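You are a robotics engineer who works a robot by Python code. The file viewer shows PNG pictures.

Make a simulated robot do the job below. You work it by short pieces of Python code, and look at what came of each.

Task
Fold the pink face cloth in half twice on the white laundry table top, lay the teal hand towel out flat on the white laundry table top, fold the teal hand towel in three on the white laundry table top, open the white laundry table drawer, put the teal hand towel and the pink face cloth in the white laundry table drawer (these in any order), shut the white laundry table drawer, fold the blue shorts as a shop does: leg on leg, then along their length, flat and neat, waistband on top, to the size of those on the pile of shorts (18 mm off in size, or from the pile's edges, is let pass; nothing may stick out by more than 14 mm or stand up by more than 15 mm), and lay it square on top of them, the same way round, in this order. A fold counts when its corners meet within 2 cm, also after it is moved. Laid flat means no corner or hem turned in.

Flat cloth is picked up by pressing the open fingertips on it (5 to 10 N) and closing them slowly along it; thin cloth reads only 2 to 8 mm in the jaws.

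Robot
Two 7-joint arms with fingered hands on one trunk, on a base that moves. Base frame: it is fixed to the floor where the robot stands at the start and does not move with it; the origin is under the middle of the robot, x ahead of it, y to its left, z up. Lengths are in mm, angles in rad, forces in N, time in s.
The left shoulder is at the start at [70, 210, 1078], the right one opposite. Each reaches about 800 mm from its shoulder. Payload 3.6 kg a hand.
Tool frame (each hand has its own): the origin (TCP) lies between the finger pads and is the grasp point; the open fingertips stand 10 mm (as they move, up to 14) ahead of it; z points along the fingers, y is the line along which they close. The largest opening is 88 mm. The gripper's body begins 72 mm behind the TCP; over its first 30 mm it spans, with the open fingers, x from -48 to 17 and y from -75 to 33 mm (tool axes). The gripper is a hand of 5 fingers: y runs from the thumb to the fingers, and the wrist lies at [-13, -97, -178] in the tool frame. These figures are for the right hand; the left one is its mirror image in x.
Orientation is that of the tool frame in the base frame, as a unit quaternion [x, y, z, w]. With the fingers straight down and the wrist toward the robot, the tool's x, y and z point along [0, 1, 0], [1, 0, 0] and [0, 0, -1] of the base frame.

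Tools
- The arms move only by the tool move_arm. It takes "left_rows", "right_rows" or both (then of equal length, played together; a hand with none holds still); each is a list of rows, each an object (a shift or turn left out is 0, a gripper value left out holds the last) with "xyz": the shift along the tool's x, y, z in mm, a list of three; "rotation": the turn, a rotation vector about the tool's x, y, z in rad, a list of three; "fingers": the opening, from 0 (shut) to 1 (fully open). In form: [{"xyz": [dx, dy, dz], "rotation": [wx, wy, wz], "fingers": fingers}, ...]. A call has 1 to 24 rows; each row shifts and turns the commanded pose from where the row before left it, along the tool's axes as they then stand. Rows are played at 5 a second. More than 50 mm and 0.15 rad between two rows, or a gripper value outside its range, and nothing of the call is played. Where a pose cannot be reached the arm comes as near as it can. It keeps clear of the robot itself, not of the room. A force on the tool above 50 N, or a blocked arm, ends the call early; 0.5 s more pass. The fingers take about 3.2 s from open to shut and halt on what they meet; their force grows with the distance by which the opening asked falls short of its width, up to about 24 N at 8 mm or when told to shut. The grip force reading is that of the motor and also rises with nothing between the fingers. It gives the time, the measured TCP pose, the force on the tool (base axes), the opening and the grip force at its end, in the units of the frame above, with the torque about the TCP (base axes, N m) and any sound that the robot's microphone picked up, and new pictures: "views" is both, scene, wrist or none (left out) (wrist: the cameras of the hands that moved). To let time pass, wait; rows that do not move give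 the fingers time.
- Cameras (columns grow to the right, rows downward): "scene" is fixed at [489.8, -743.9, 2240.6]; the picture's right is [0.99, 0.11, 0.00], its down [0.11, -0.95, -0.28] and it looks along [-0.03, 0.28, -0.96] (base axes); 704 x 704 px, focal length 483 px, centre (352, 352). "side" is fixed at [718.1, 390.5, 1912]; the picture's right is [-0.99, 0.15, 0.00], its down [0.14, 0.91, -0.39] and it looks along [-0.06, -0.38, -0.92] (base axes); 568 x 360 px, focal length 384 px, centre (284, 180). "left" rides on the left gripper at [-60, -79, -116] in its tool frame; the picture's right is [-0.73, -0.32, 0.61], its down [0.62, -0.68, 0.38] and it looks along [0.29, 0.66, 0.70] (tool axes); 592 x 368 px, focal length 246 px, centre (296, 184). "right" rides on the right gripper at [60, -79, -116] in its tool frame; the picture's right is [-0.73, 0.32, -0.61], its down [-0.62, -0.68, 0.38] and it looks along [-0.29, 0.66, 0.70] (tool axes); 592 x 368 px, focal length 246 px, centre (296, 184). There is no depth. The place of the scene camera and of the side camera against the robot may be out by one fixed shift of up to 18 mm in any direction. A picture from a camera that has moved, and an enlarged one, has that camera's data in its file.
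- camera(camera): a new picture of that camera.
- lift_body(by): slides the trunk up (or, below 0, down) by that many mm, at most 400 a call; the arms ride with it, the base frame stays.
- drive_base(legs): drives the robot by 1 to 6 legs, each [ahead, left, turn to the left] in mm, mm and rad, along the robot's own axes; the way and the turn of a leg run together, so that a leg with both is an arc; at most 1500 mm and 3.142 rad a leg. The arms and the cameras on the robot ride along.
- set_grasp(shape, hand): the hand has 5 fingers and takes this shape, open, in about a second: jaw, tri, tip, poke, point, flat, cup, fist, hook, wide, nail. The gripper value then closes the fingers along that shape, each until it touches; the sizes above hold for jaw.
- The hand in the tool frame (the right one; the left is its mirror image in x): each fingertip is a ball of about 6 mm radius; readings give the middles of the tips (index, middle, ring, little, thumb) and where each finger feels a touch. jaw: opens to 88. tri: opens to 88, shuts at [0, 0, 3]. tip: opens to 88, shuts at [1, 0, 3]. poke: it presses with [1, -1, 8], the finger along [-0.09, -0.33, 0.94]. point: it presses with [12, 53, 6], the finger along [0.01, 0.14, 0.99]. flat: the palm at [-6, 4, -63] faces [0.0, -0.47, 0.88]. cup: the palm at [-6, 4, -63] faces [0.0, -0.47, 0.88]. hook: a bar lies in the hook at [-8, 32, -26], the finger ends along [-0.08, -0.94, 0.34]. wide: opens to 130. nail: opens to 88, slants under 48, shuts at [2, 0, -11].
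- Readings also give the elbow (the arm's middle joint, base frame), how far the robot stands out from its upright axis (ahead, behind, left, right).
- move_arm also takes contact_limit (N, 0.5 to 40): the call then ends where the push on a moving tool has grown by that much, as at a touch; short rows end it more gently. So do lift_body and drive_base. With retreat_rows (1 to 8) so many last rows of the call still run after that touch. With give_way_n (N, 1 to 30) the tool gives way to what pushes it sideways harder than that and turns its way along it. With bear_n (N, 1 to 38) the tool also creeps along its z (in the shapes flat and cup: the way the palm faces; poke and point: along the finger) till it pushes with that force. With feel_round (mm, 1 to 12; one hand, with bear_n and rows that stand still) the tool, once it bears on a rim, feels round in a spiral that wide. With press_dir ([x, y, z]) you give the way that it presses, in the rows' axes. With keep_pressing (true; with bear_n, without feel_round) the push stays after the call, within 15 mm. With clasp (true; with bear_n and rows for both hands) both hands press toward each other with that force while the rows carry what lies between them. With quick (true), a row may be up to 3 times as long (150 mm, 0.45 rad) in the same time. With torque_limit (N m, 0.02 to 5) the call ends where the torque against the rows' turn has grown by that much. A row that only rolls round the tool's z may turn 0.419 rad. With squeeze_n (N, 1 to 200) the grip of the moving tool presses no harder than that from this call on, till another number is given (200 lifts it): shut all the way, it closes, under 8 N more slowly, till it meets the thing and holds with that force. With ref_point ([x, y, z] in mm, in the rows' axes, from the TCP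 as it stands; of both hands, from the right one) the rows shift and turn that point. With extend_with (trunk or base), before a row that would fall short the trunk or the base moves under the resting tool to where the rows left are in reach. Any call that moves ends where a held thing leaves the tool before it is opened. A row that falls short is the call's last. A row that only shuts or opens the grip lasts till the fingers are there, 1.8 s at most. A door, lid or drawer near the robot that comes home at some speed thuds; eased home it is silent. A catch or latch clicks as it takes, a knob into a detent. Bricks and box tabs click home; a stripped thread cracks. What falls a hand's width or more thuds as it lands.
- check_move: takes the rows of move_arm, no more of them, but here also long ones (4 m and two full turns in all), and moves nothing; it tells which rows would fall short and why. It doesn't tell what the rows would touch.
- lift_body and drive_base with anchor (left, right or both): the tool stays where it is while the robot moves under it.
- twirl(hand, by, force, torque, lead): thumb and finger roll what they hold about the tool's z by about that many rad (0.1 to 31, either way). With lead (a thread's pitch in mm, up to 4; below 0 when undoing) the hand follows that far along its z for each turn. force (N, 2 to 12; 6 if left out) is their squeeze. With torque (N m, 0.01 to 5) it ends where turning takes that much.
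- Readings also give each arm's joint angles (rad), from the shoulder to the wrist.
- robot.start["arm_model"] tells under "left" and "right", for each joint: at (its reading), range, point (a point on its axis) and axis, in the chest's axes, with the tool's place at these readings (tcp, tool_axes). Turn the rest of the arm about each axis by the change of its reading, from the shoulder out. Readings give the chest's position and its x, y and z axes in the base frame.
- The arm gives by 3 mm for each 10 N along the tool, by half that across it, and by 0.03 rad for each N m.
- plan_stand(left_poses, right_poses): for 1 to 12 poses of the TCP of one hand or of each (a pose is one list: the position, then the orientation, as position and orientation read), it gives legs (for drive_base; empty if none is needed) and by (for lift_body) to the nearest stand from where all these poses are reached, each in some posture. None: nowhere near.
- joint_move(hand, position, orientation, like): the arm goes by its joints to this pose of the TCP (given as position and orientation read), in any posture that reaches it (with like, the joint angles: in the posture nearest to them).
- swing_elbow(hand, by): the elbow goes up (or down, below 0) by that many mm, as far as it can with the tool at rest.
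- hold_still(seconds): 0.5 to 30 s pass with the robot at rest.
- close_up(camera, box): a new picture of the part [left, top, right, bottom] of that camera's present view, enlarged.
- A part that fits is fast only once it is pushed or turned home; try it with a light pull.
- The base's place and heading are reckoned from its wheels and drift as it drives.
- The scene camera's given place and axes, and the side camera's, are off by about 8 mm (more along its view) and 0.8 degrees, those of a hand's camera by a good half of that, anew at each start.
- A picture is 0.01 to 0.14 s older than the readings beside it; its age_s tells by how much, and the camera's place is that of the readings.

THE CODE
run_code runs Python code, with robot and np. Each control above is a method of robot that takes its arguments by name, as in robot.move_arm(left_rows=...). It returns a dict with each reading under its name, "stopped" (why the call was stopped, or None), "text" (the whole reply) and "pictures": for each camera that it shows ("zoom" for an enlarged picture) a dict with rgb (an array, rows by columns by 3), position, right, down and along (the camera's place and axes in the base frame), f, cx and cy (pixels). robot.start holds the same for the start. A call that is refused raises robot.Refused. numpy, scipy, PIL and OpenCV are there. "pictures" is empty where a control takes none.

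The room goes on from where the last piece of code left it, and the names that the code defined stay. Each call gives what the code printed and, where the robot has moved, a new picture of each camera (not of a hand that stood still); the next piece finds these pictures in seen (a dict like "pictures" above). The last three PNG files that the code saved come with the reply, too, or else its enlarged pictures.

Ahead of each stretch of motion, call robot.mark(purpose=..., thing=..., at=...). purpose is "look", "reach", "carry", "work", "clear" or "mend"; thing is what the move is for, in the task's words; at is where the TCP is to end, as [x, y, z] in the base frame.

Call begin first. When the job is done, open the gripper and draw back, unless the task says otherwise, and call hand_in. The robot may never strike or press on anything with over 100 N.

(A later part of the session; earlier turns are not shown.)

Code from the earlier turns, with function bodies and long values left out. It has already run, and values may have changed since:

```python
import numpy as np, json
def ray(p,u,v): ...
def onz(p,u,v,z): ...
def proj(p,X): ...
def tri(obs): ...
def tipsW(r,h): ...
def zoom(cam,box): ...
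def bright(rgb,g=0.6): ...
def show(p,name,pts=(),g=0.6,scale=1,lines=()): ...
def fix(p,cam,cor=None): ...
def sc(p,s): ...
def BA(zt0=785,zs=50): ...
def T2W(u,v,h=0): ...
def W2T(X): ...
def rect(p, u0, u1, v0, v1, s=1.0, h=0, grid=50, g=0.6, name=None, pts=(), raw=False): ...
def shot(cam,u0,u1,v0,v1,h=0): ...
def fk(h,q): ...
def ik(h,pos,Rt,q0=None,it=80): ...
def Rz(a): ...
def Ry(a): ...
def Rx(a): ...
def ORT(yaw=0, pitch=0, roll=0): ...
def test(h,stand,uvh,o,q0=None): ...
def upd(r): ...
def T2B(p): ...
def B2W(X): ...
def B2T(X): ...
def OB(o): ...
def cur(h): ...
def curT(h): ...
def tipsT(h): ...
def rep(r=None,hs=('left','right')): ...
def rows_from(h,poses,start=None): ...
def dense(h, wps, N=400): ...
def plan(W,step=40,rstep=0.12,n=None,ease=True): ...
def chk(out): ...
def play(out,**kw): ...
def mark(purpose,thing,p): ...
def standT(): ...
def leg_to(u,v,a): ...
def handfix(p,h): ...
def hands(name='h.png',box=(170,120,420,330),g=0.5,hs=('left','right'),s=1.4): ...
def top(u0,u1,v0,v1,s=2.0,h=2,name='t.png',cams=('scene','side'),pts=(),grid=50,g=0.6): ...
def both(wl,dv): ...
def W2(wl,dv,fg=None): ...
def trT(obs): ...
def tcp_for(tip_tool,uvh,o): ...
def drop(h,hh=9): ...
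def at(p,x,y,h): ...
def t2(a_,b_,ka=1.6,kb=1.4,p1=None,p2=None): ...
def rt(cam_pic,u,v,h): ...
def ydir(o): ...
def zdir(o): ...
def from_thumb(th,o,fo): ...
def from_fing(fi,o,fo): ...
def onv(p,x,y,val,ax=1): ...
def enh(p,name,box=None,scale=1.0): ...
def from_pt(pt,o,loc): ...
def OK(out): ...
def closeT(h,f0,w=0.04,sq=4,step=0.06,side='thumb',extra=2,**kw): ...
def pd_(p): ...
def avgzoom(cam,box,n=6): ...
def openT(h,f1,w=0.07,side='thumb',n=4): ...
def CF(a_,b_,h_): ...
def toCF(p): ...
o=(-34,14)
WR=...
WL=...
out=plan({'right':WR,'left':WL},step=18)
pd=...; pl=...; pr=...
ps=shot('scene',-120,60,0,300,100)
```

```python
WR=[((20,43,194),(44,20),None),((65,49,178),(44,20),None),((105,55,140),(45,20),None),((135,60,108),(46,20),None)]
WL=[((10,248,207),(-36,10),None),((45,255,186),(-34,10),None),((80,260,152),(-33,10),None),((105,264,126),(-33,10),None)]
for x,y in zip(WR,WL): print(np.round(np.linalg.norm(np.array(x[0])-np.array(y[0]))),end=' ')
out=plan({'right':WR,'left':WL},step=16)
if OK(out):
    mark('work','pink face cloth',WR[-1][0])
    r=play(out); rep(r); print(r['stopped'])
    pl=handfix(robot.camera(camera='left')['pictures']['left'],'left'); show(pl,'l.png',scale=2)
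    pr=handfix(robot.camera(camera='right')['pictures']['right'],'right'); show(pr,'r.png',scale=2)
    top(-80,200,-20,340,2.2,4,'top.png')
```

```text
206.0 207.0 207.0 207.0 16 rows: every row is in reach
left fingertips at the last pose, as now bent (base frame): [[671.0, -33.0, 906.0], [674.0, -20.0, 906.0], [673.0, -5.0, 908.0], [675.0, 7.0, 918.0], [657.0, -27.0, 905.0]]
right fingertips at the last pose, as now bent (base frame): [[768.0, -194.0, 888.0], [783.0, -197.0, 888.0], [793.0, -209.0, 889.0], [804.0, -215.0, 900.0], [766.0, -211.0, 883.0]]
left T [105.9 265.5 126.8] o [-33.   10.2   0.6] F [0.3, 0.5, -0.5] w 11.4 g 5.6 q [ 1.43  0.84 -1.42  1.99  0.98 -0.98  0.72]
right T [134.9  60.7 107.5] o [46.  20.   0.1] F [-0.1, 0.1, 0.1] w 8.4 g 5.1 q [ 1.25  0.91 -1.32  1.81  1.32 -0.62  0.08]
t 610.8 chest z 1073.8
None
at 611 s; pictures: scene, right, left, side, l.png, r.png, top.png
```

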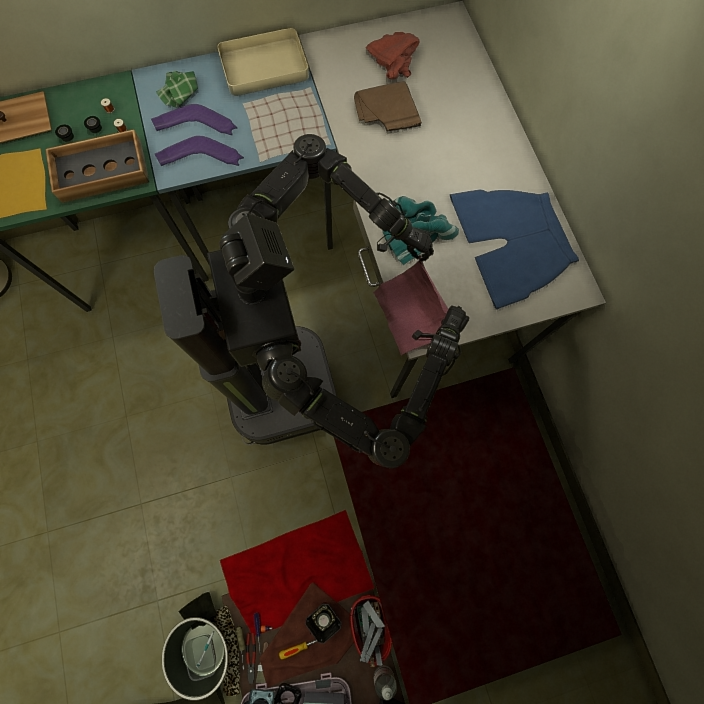

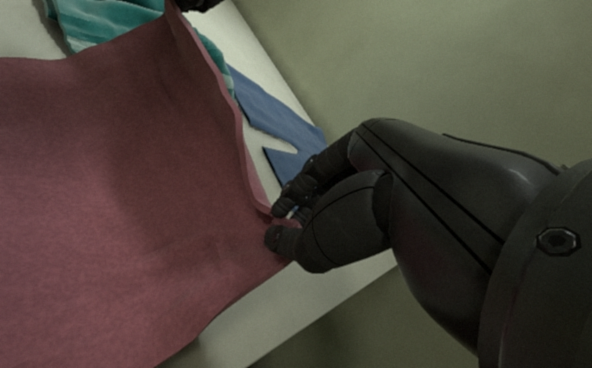

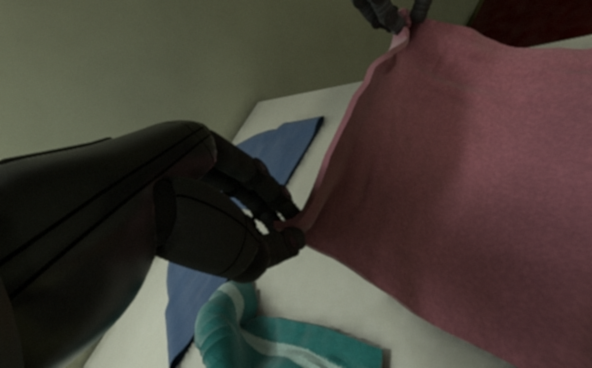

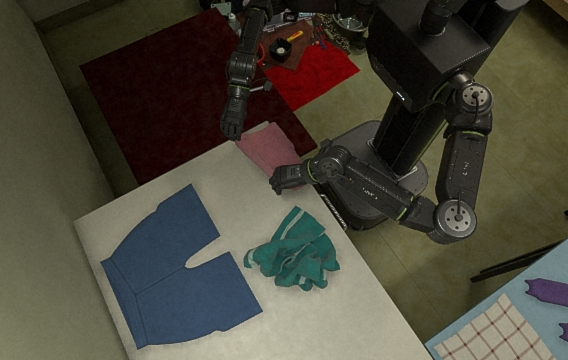

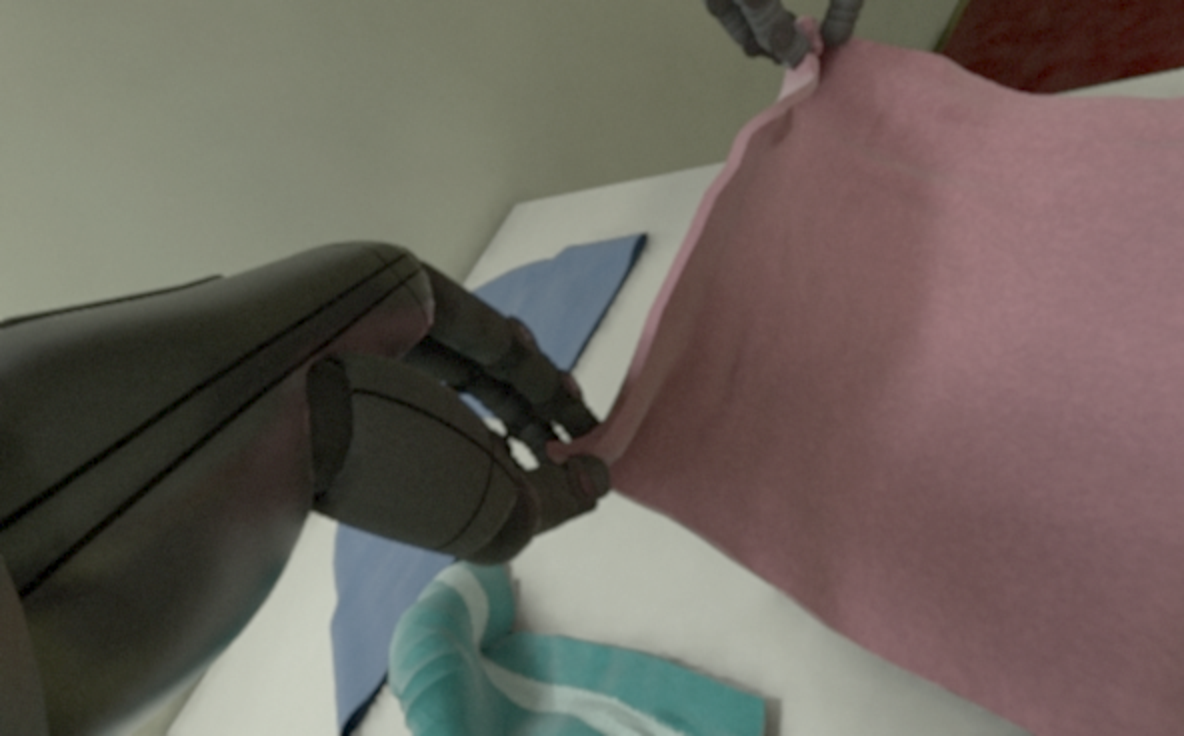

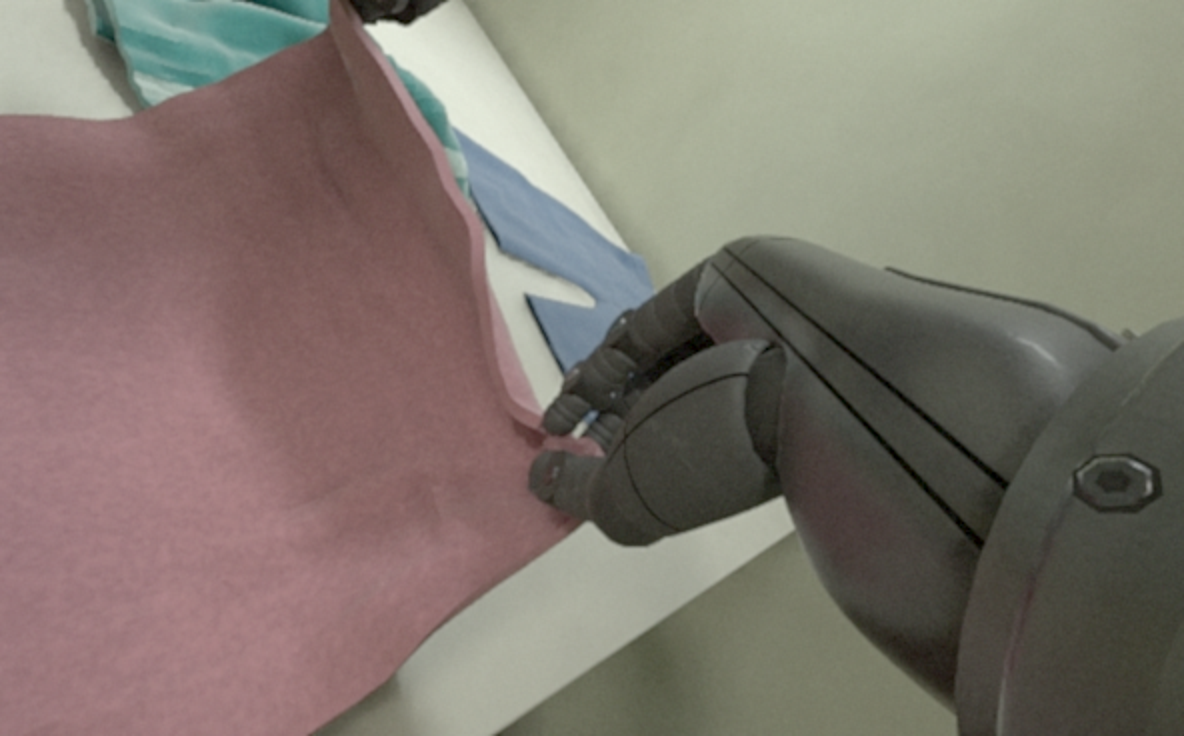

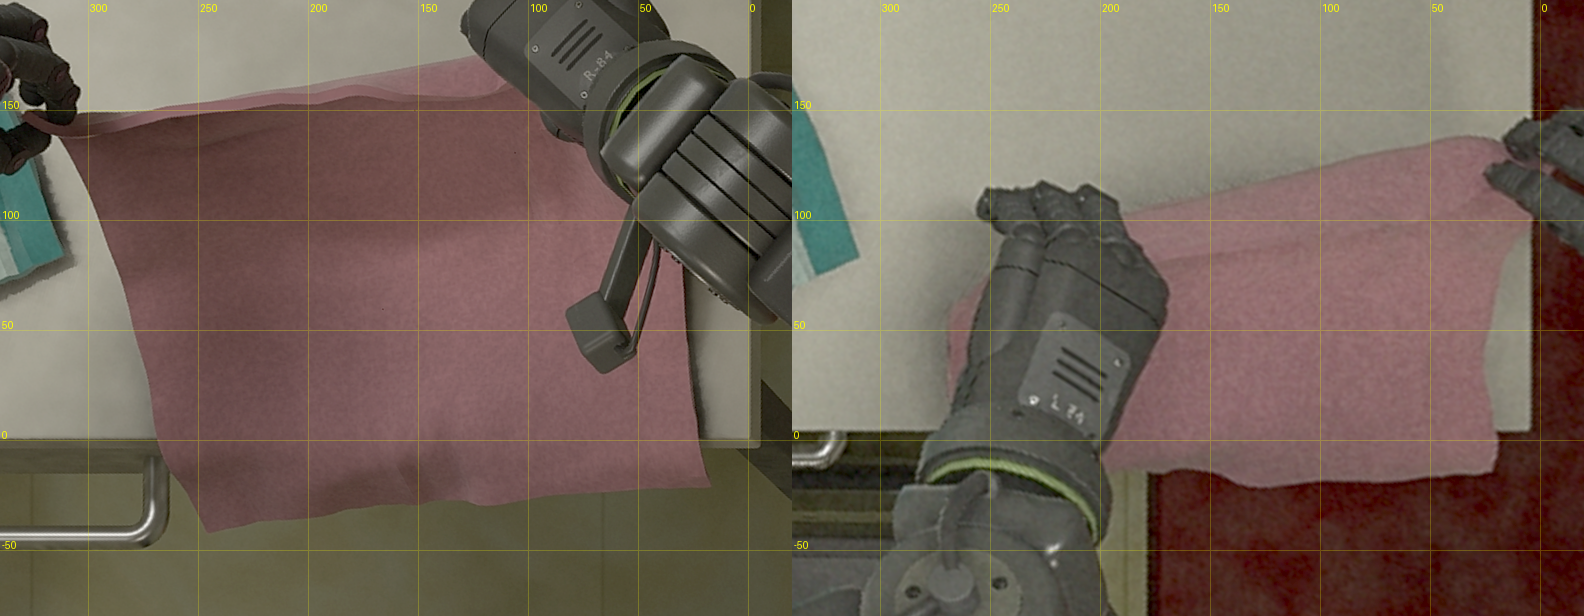

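```python
WR=[((187,68,98),(47,20),None)]
WL=[((145,270,119),(-33,10),None)]
out=plan({'right':WR,'left':WL},step=10)
if OK(out):
    mark('work','pink face cloth',WR[-1][0])
    r=play(out); rep(r); print(r['stopped'])
    top(-80,200,-20,340,2.2,4,'top.png')
```

```text
8 rows: every row is in reach
left fingertips at the last pose, as now bent (base frame): [[705.0, -14.0, 898.0], [709.0, -1.0, 898.0], [707.0, 14.0, 899.0], [710.0, 27.0, 909.0], [691.0, -8.0, 897.0]]
right fingertips at the last pose, as now bent (base frame): [[814.0, -167.0, 879.0], [828.0, -170.0, 878.0], [838.0, -181.0, 880.0], [850.0, -187.0, 890.0], [812.0, -184.0, 874.0]]
left T [144.3 270.  118.3] o [-32.8   9.9  -0.1] F [0.3, -0.1, 0.2] w 11.4 g 6.5 q [ 1.41  0.78 -1.42  1.82  1.05 -0.92  0.6 ]
right T [186.8  67.8  98.4] o [47.1 20.2 -0.2] F [0.0, -0.1, -0.2] w 8.4 g 5.2 q [ 1.28  0.77 -1.33  1.54  1.49 -0.61 -0.16]
t 613.5 chest z 1074.5
None
at 613 s; pictures: scene, right, left, side, top.png
```

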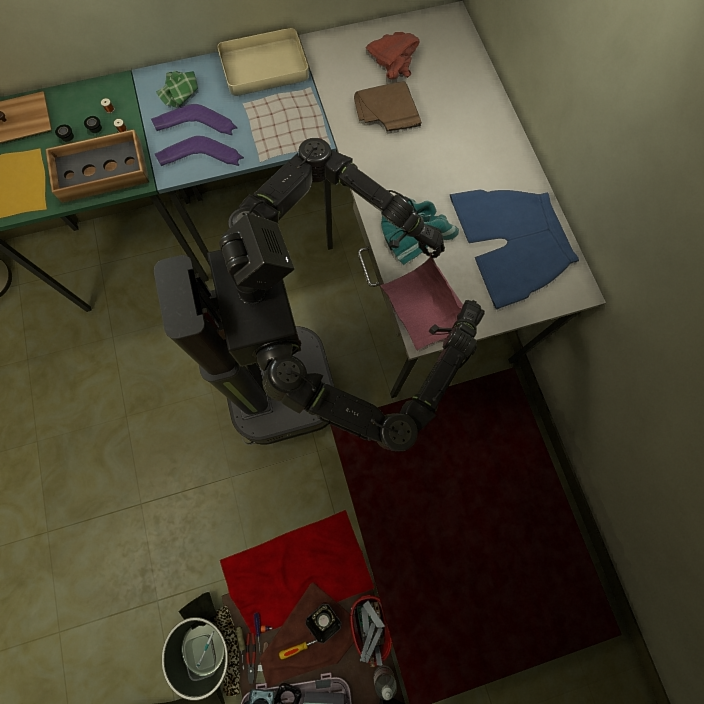

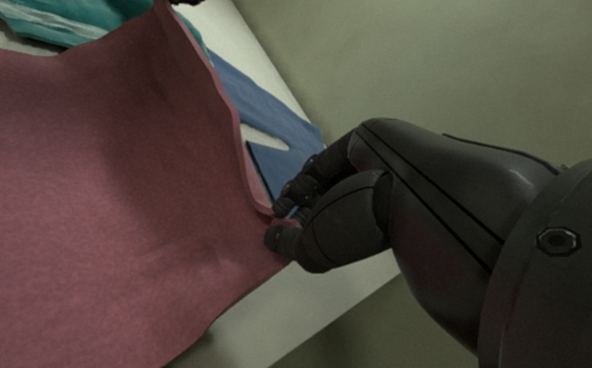

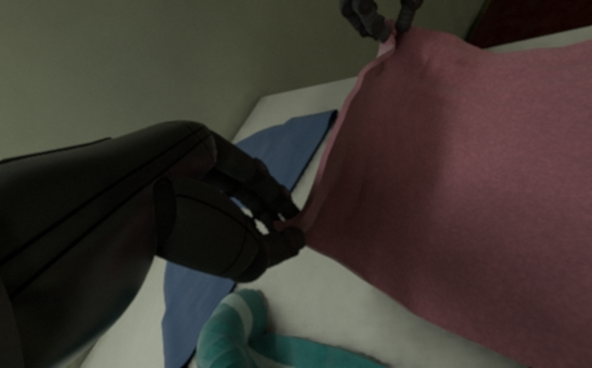

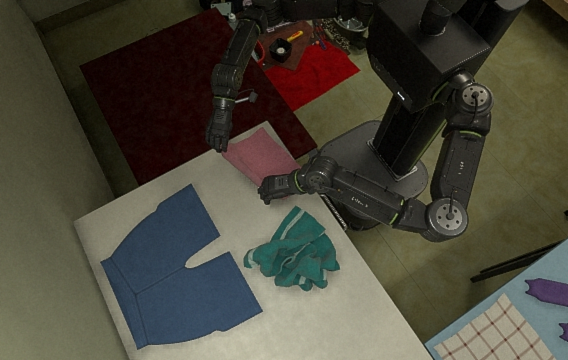

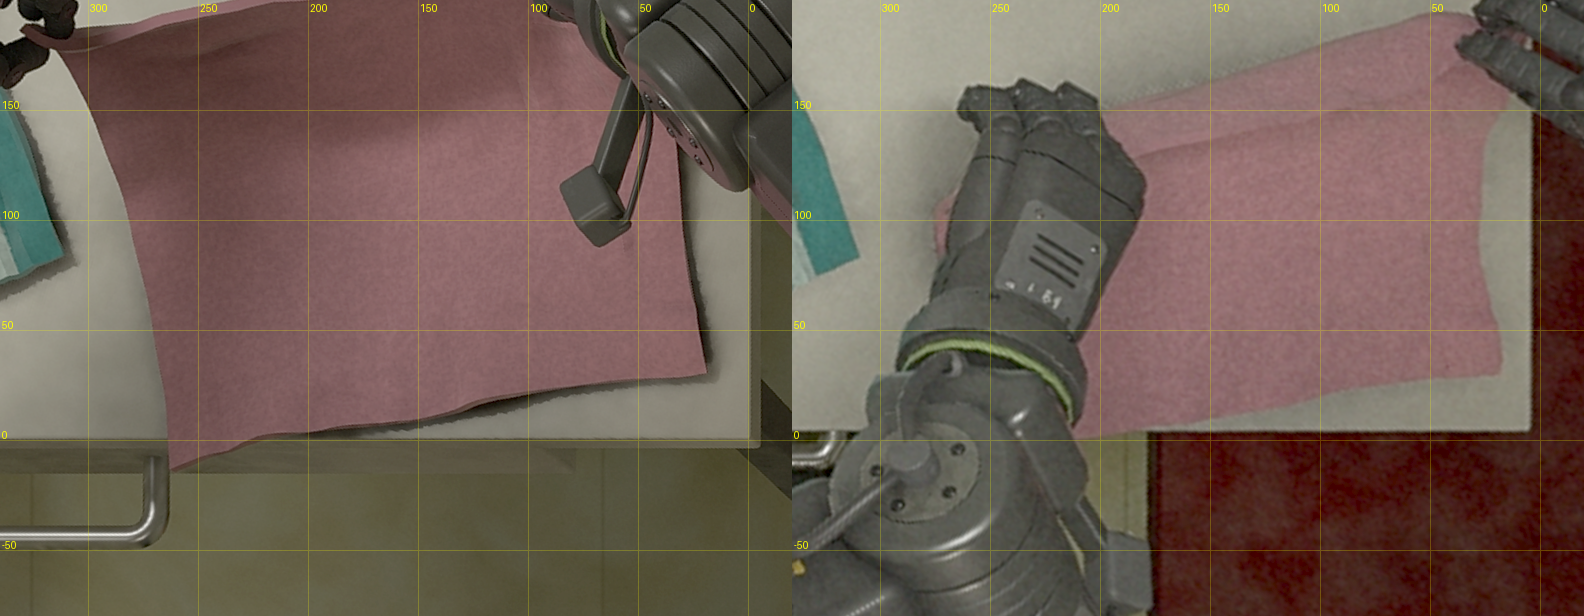

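```python
WR=[((135,59,102),(47,20),None),((95,50,84),(48,26),None),((66,44,52),(49,33),None),((58,42,32),(50,36),None)]
WL=[((97,263,114),(-35,12),None),((52,254,94),(-37,20),None),((24,248,54),(-40,28),None),((18,246,28),(-42,32),None)]
for x,y in zip(WR,WL): print(np.round(np.linalg.norm(np.array(x[0])-np.array(y[0]))),end=' ')
out=plan({'right':WR,'left':WL},step=16)
if OK(out):
    mark('work','pink face cloth',WR[-1][0])
    r=play(out); rep(r); print(r['stopped']); print(np.round(tipsT('left'),1))
    pl=avgzoom('left',(150,0,500,330),2); show(pl,'l.png',scale=2)
    pr=avgzoom('right',(80,40,400,340),2); show(pr,'r.png',scale=2)
    top(-80,200,-20,340,2.2,4,'top.png')
```

```text
208.0 209.0 208.0 208.0 15 rows: every row is in reach
left fingertips at the last pose, as now bent (base frame): [[597.0, -87.0, 811.0], [602.0, -74.0, 812.0], [602.0, -59.0, 811.0], [603.0, -45.0, 821.0], [585.0, -78.0, 805.0]]
right fingertips at the last pose, as now bent (base frame): [[704.0, -242.0, 815.0], [719.0, -244.0, 816.0], [729.0, -255.0, 815.0], [740.0, -262.0, 825.0], [703.0, -256.0, 806.0]]
left T [ 17.  245.5  28.7] o [-41.7  31.6  -0.1] F [1.0, 1.1, 1.2] w 8.1 g 5.8 q [ 0.8   1.02 -1.33  2.26  0.01 -0.56  1.11]
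right T [57.7 40.6 32.7] o [50.1 35.3 -0.1] F [0.2, 0.4, -0.1] w 8.7 g 5.4 q [ 1.07  1.15 -1.55  1.99  1.28  0.   -0.09]
t 617.1 chest z 1073.6
None
[[ 19.5 236.6  31.4]
 [ 30.1 246.3  30.5]
 [ 35.3 260.2  31.4]
 [ 41.2 272.5  40.7]
 [ 12.9 247.3  24.9]]
at 617 s; pictures: scene, right, left, side, l.png, r.png, top.png
```

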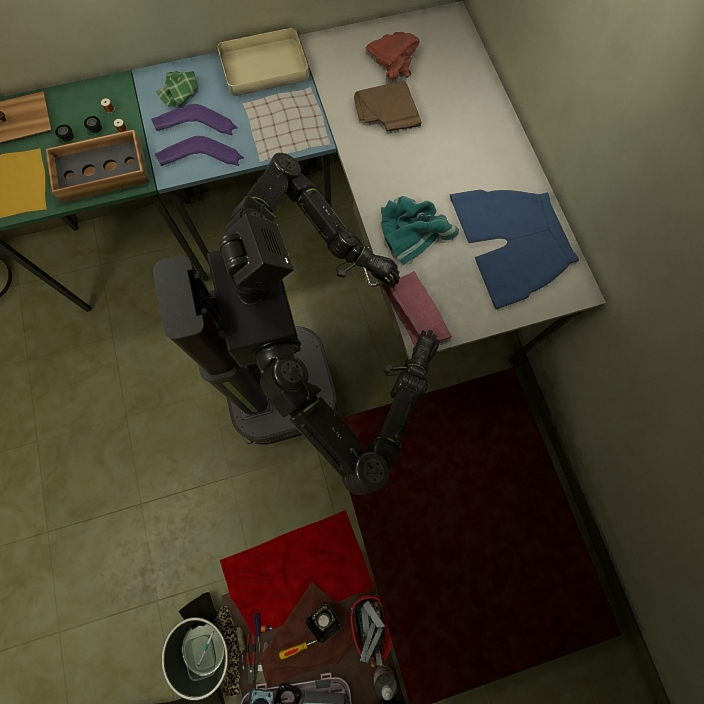

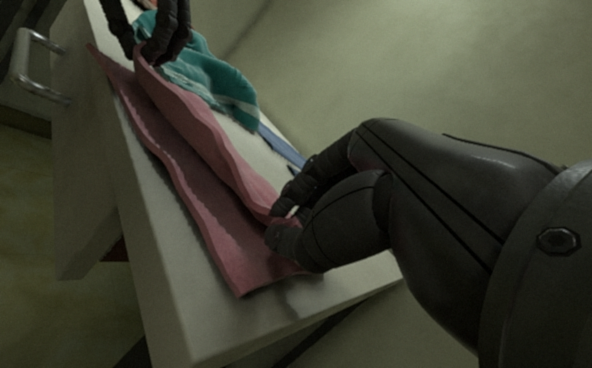

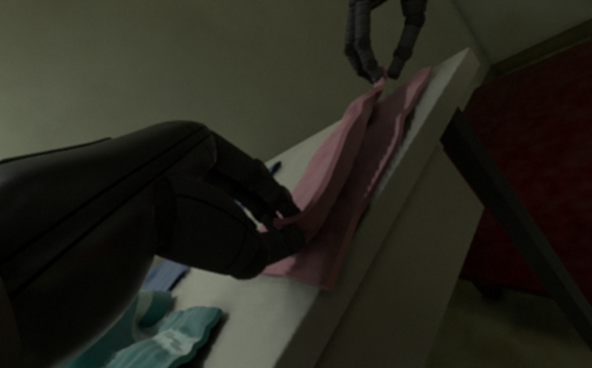

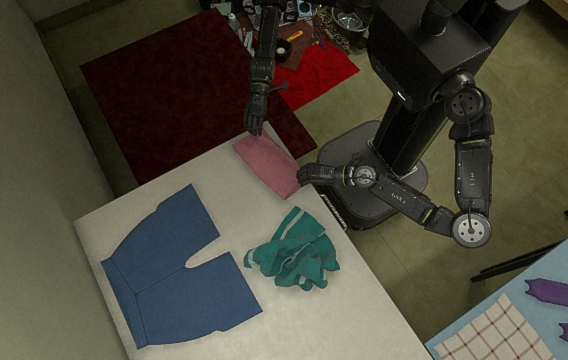

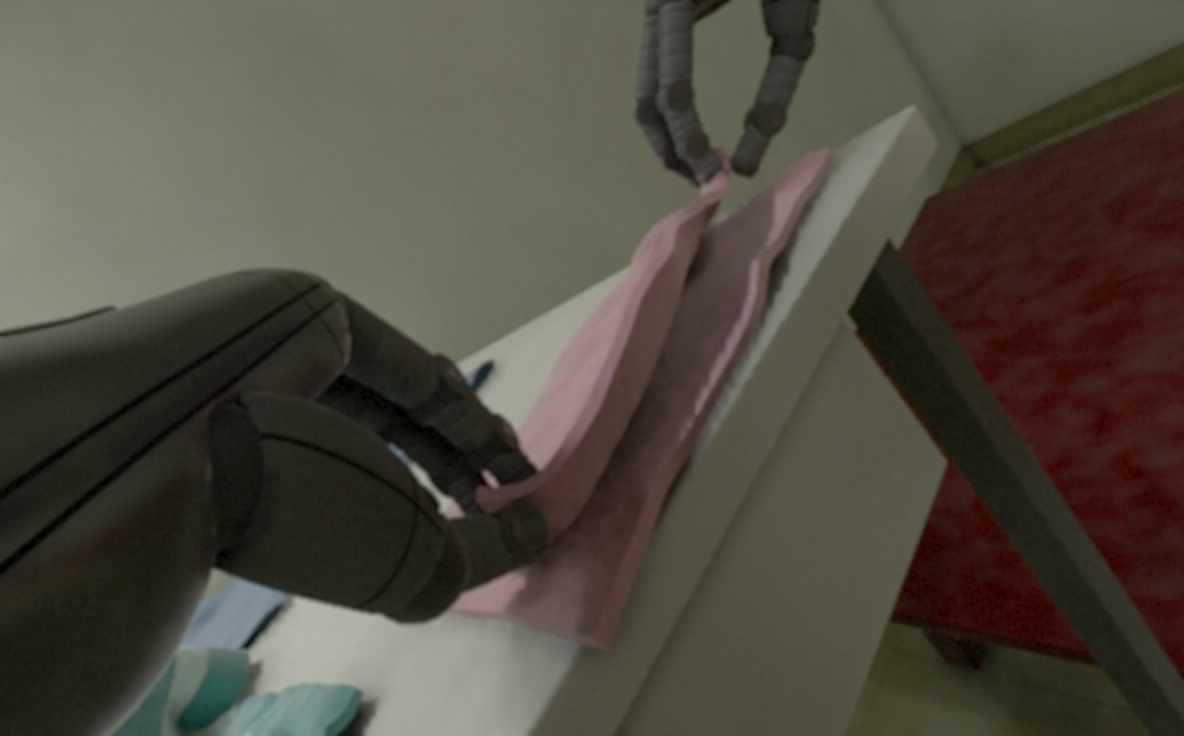

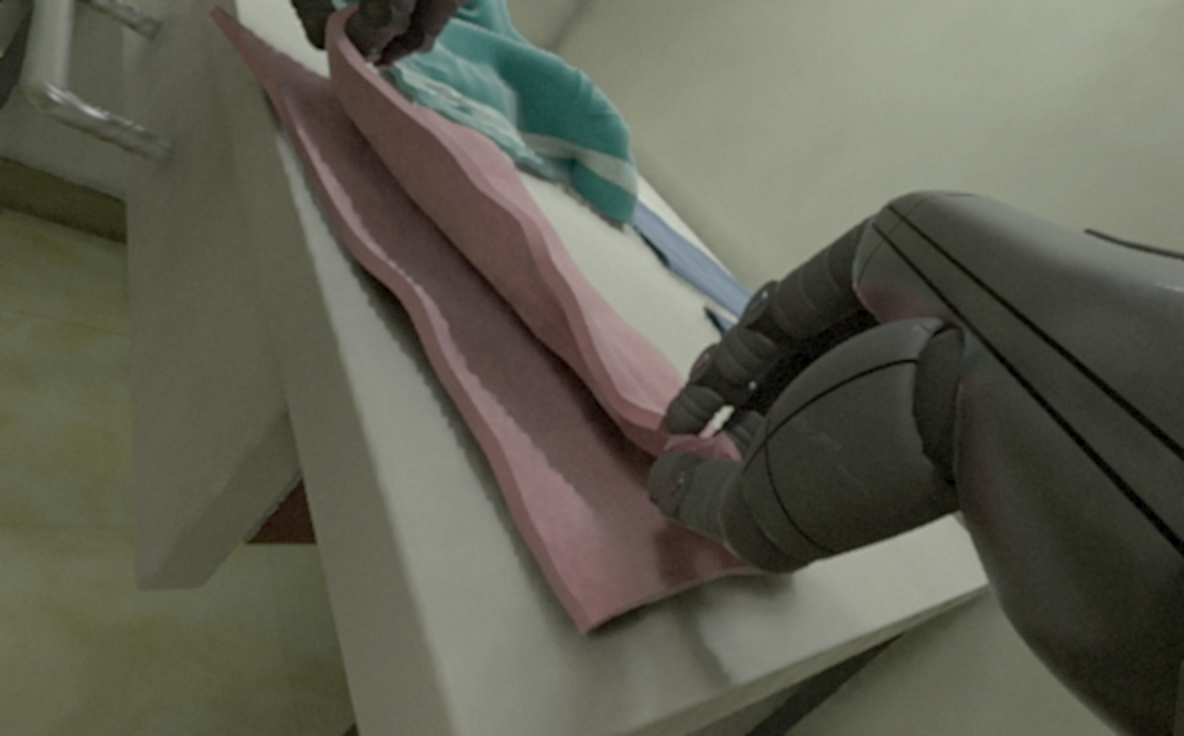

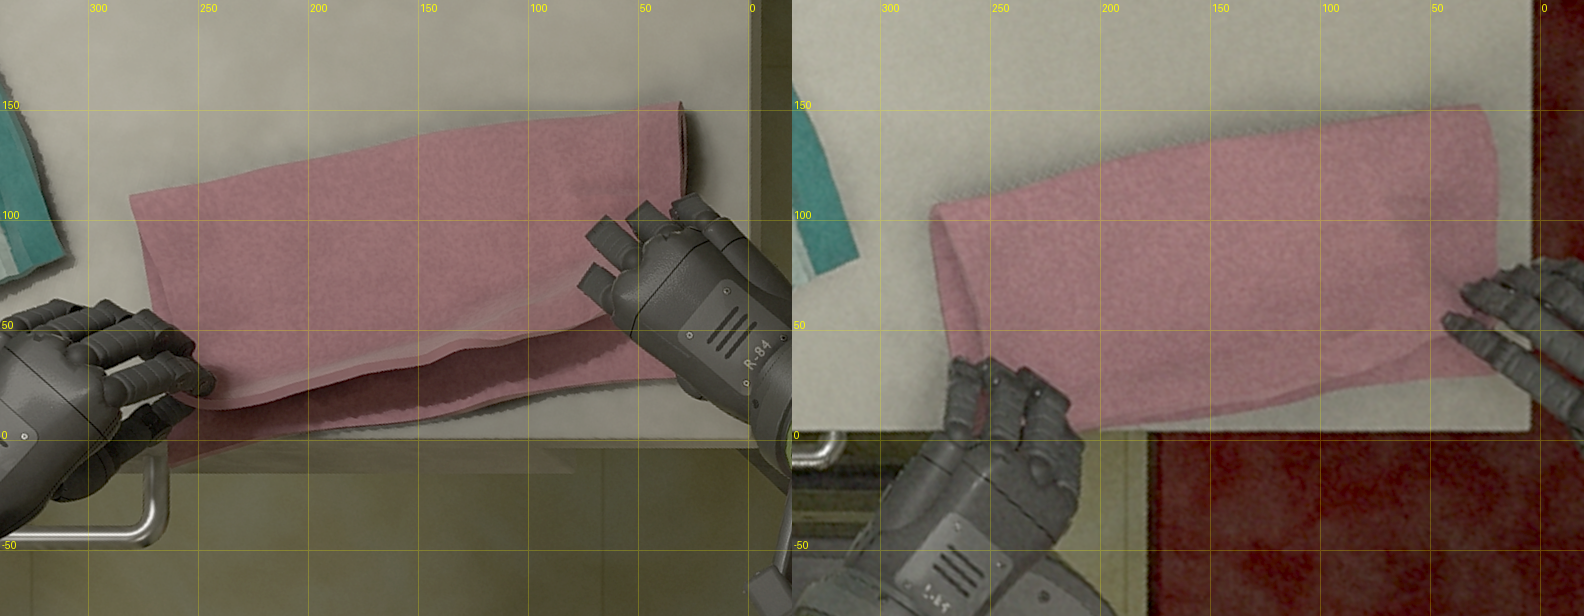

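```python
print('BR',trT([(pr,587/2,632/2),(pl,828/2,150/2)]),at(pr,587/2,632/2,2))
print('BL',trT([(pr,212/2,10/2),(pl,607/2,648/2)]))
print('TLtip',trT([(pr,352/2,5/2),(pl,478/2,493/2)]))
out=plan({'left':[((25,251,19),(-42,34),None)]},step=8)
if OK(out):
    mark('work','pink face cloth',(11,249,16))
    r=play(out)
    Rm=ORT(-42,34); dvec=(Rm.T@np.array([-3.5,-0.5,0])).tolist()
    r=upd(robot.move_arm(left_rows=[{},{},{},{}]+[{'xyz':dvec}]*4+[{}],bear_n=3,press_dir=pd_(34))); rep(r); print(r['stopped']); print(np.round(tipsT('left'),1))
    pl=avgzoom('left',(150,0,500,330),2); show(pl,'l.png',scale=2)
    pr=avgzoom('right',(60,0,400,340),2); show(pr,'r.png',scale=2)
    top(-80,200,-20,340,2.2,4,'top.png')
```

```text
BR (array([33.4, 18.4,  5.1]), [1.6, 1.6]) [34.7 19.2  2. ]
BL (array([-11.2, 260.2,   6.2]), [0.5, 0.5])
TLtip (array([ 16.2, 247.9,  39.3]), [1.5, 1.5])
4 rows: every row is in reach
left fingertips at the last pose, as now bent (base frame): [[602.0, -78.0, 802.0], [607.0, -65.0, 801.0], [607.0, -51.0, 801.0], [607.0, -37.0, 810.0], [592.0, -71.0, 795.0]]
left T [ 11.9 249.3  16.5] o [-42.   34.1  -0.2] F [2.3, 0.7, 2.0] w 7.5 g 6.3 q [ 0.68  1.03 -1.27  2.24 -0.13 -0.5   1.16]
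right T [57.5 40.7 32.4] o [50.1 35.4  0. ] F [-0.4, 1.0, -0.3] w 8.7 g 4.9 q [ 1.08  1.15 -1.56  1.99  1.28  0.01 -0.09]
t 620.6 chest z 1073.6
None
[[ 15.7 240.1  19.1]
 [ 24.9 250.   18.7]
 [ 30.1 263.9  19.3]
 [ 35.9 276.4  28.4]
 [  7.9 251.   12.5]]
at 621 s; pictures: scene, left, side, l.png, r.png, top.png
```

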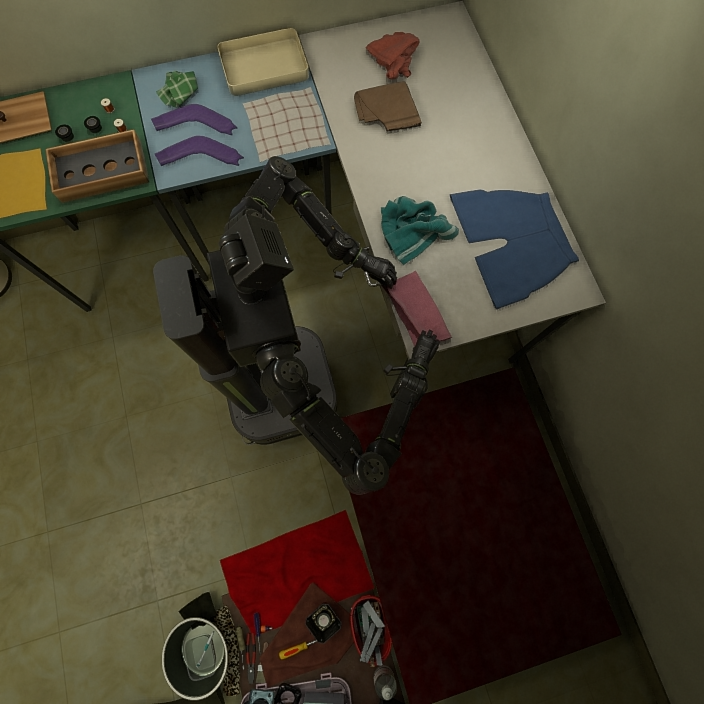

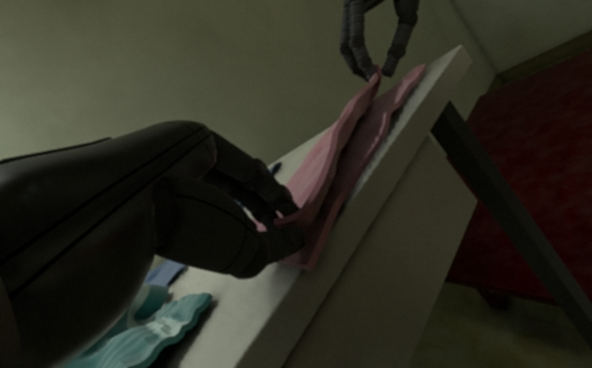

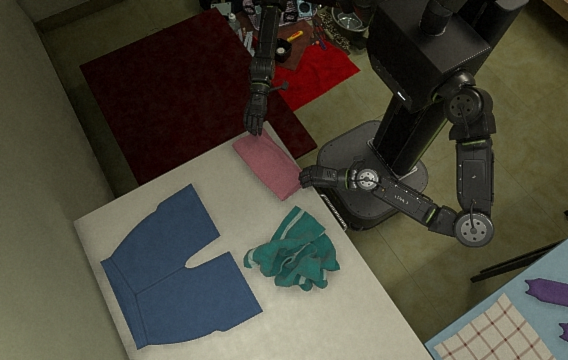

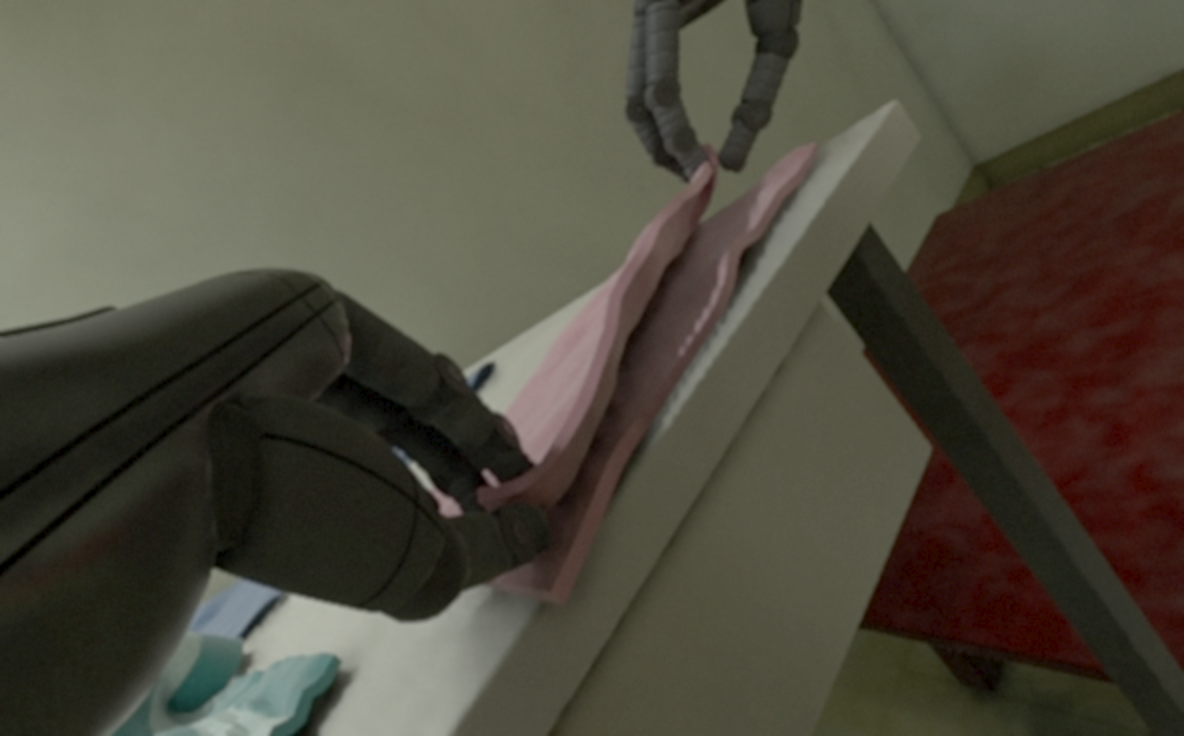

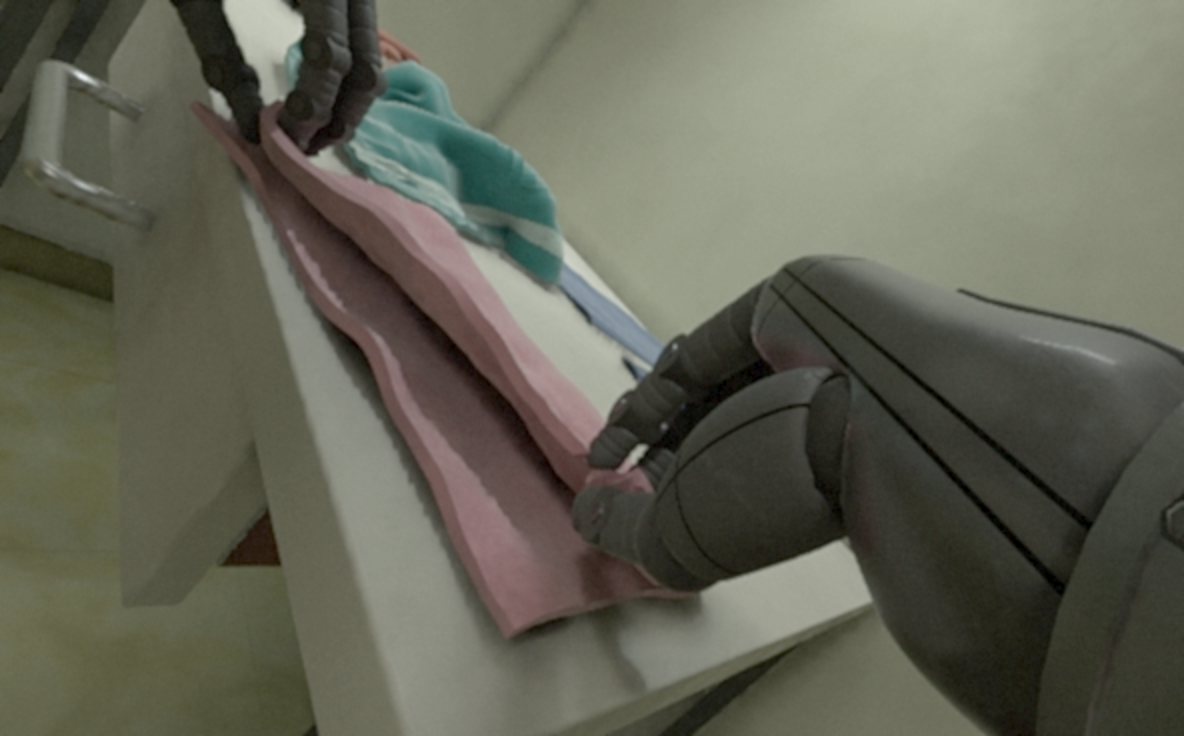

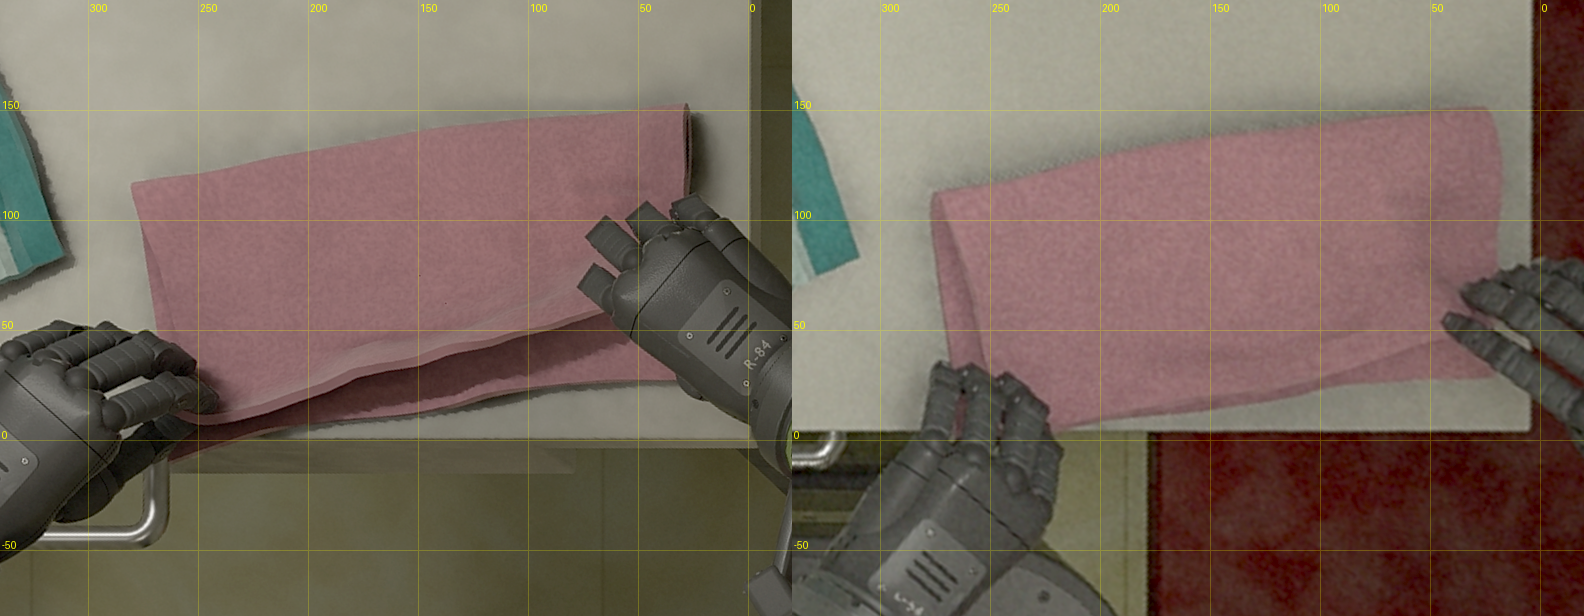

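```python
BRp=trT([(pr,510/2,637/2),(pl,814/2,145/2)])[0]; BLp=trT([(pr,192/2,105/2),(pl,560/2,602/2)])[0]
print(BRp,BLp, at(pr,510/2,637/2,2))
CO=np.array([32.5,17.0]); d_=np.array([BLp[0],BLp[1]+1])-CO; LB=np.linalg.norm(d_); e2=d_/LB; e1=np.array([e2[1],-e2[0]]); print(LB,e1)
WR=[(CF(18,17,27),(52,38),None),(CF(11,15,21),(53,40),None)]
WL=[(CF(11,LB-16,20),(-42,36),None),(CF(5,LB-17,19.5),(-42,38),None)]
print(WR,WL)
out=plan({'right':WR,'left':WL},step=6)
if OK(out):
    mark('work','pink face cloth',WR[-1][0])
    r=play(out); rep(r); print(r['stopped']); print(np.round(tipsT('left'),1)); print(np.round(tipsT('right'),1))
    pl=avgzoom('left',(150,0,500,330),2); show(pl,'l.png',scale=2)
    pr=avgzoom('right',(60,0,400,340),2); show(pr,'r.png',scale=2)
    top(-80,200,-20,340,2.2,10,'top.png')
```

```text
[32.  20.6  4.9] [ -8.7 261.8   3.4] [32.9 21.2  2. ]
249.2289710286507 [0.986 0.165]
[((np.float64(47.44208311589867), np.float64(36.741685646306294), 27), (52, 38), None), ((np.float64(40.86901099976946), np.float64(33.612033436209366), 21), (53, 40), None)] [((np.float64(4.793615875071758), np.float64(248.83854124326504), 20), (-42, 36), None), ((np.float64(-0.9585243921012676), np.float64(246.86044055149867), 19.5), (-42, 38), None)]
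6 rows: every row is in reach
left fingertips at the last pose, as now bent (base frame): [[579.0, -93.0, 803.0], [583.0, -80.0, 803.0], [583.0, -65.0, 803.0], [583.0, -51.0, 811.0], [569.0, -85.0, 796.0]]
right fingertips at the last pose, as now bent (base frame): [[691.0, -254.0, 805.0], [706.0, -256.0, 805.0], [717.0, -267.0, 804.0], [728.0, -275.0, 813.0], [691.0, -269.0, 796.0]]
left T [ -0.8 246.8  19.7] o [-42.1  38.2   0.2] F [0.2, 0.8, 0.3] w 7.5 g 6.2 q [ 0.54  1.03 -1.17  2.27 -0.3  -0.47  1.24]
right T [40.7 34.1 21.2] o [53.  40.  -0.1] F [0.4, 0.5, -0.6] w 8.7 g 5.2 q [ 1.27  1.17 -1.88  1.96  1.08  0.26  0.11]
t 622.1 chest z 1073.6
None
[[  2.9 237.7  22.9]
 [ 12.6 248.6  23.4]
 [ 17.3 261.6  22.9]
 [ 22.4 274.5  31.8]
 [ -4.5 248.3  15.4]]
[[43.  44.1 25.6]
 [54.1 36.1 25.3]
 [61.2 23.9 24.5]
 [69.3 11.6 33.4]
 [36.5 30.2 15.9]]
at 622 s; pictures: scene, right, left, side, l.png, r.png, top.png
```

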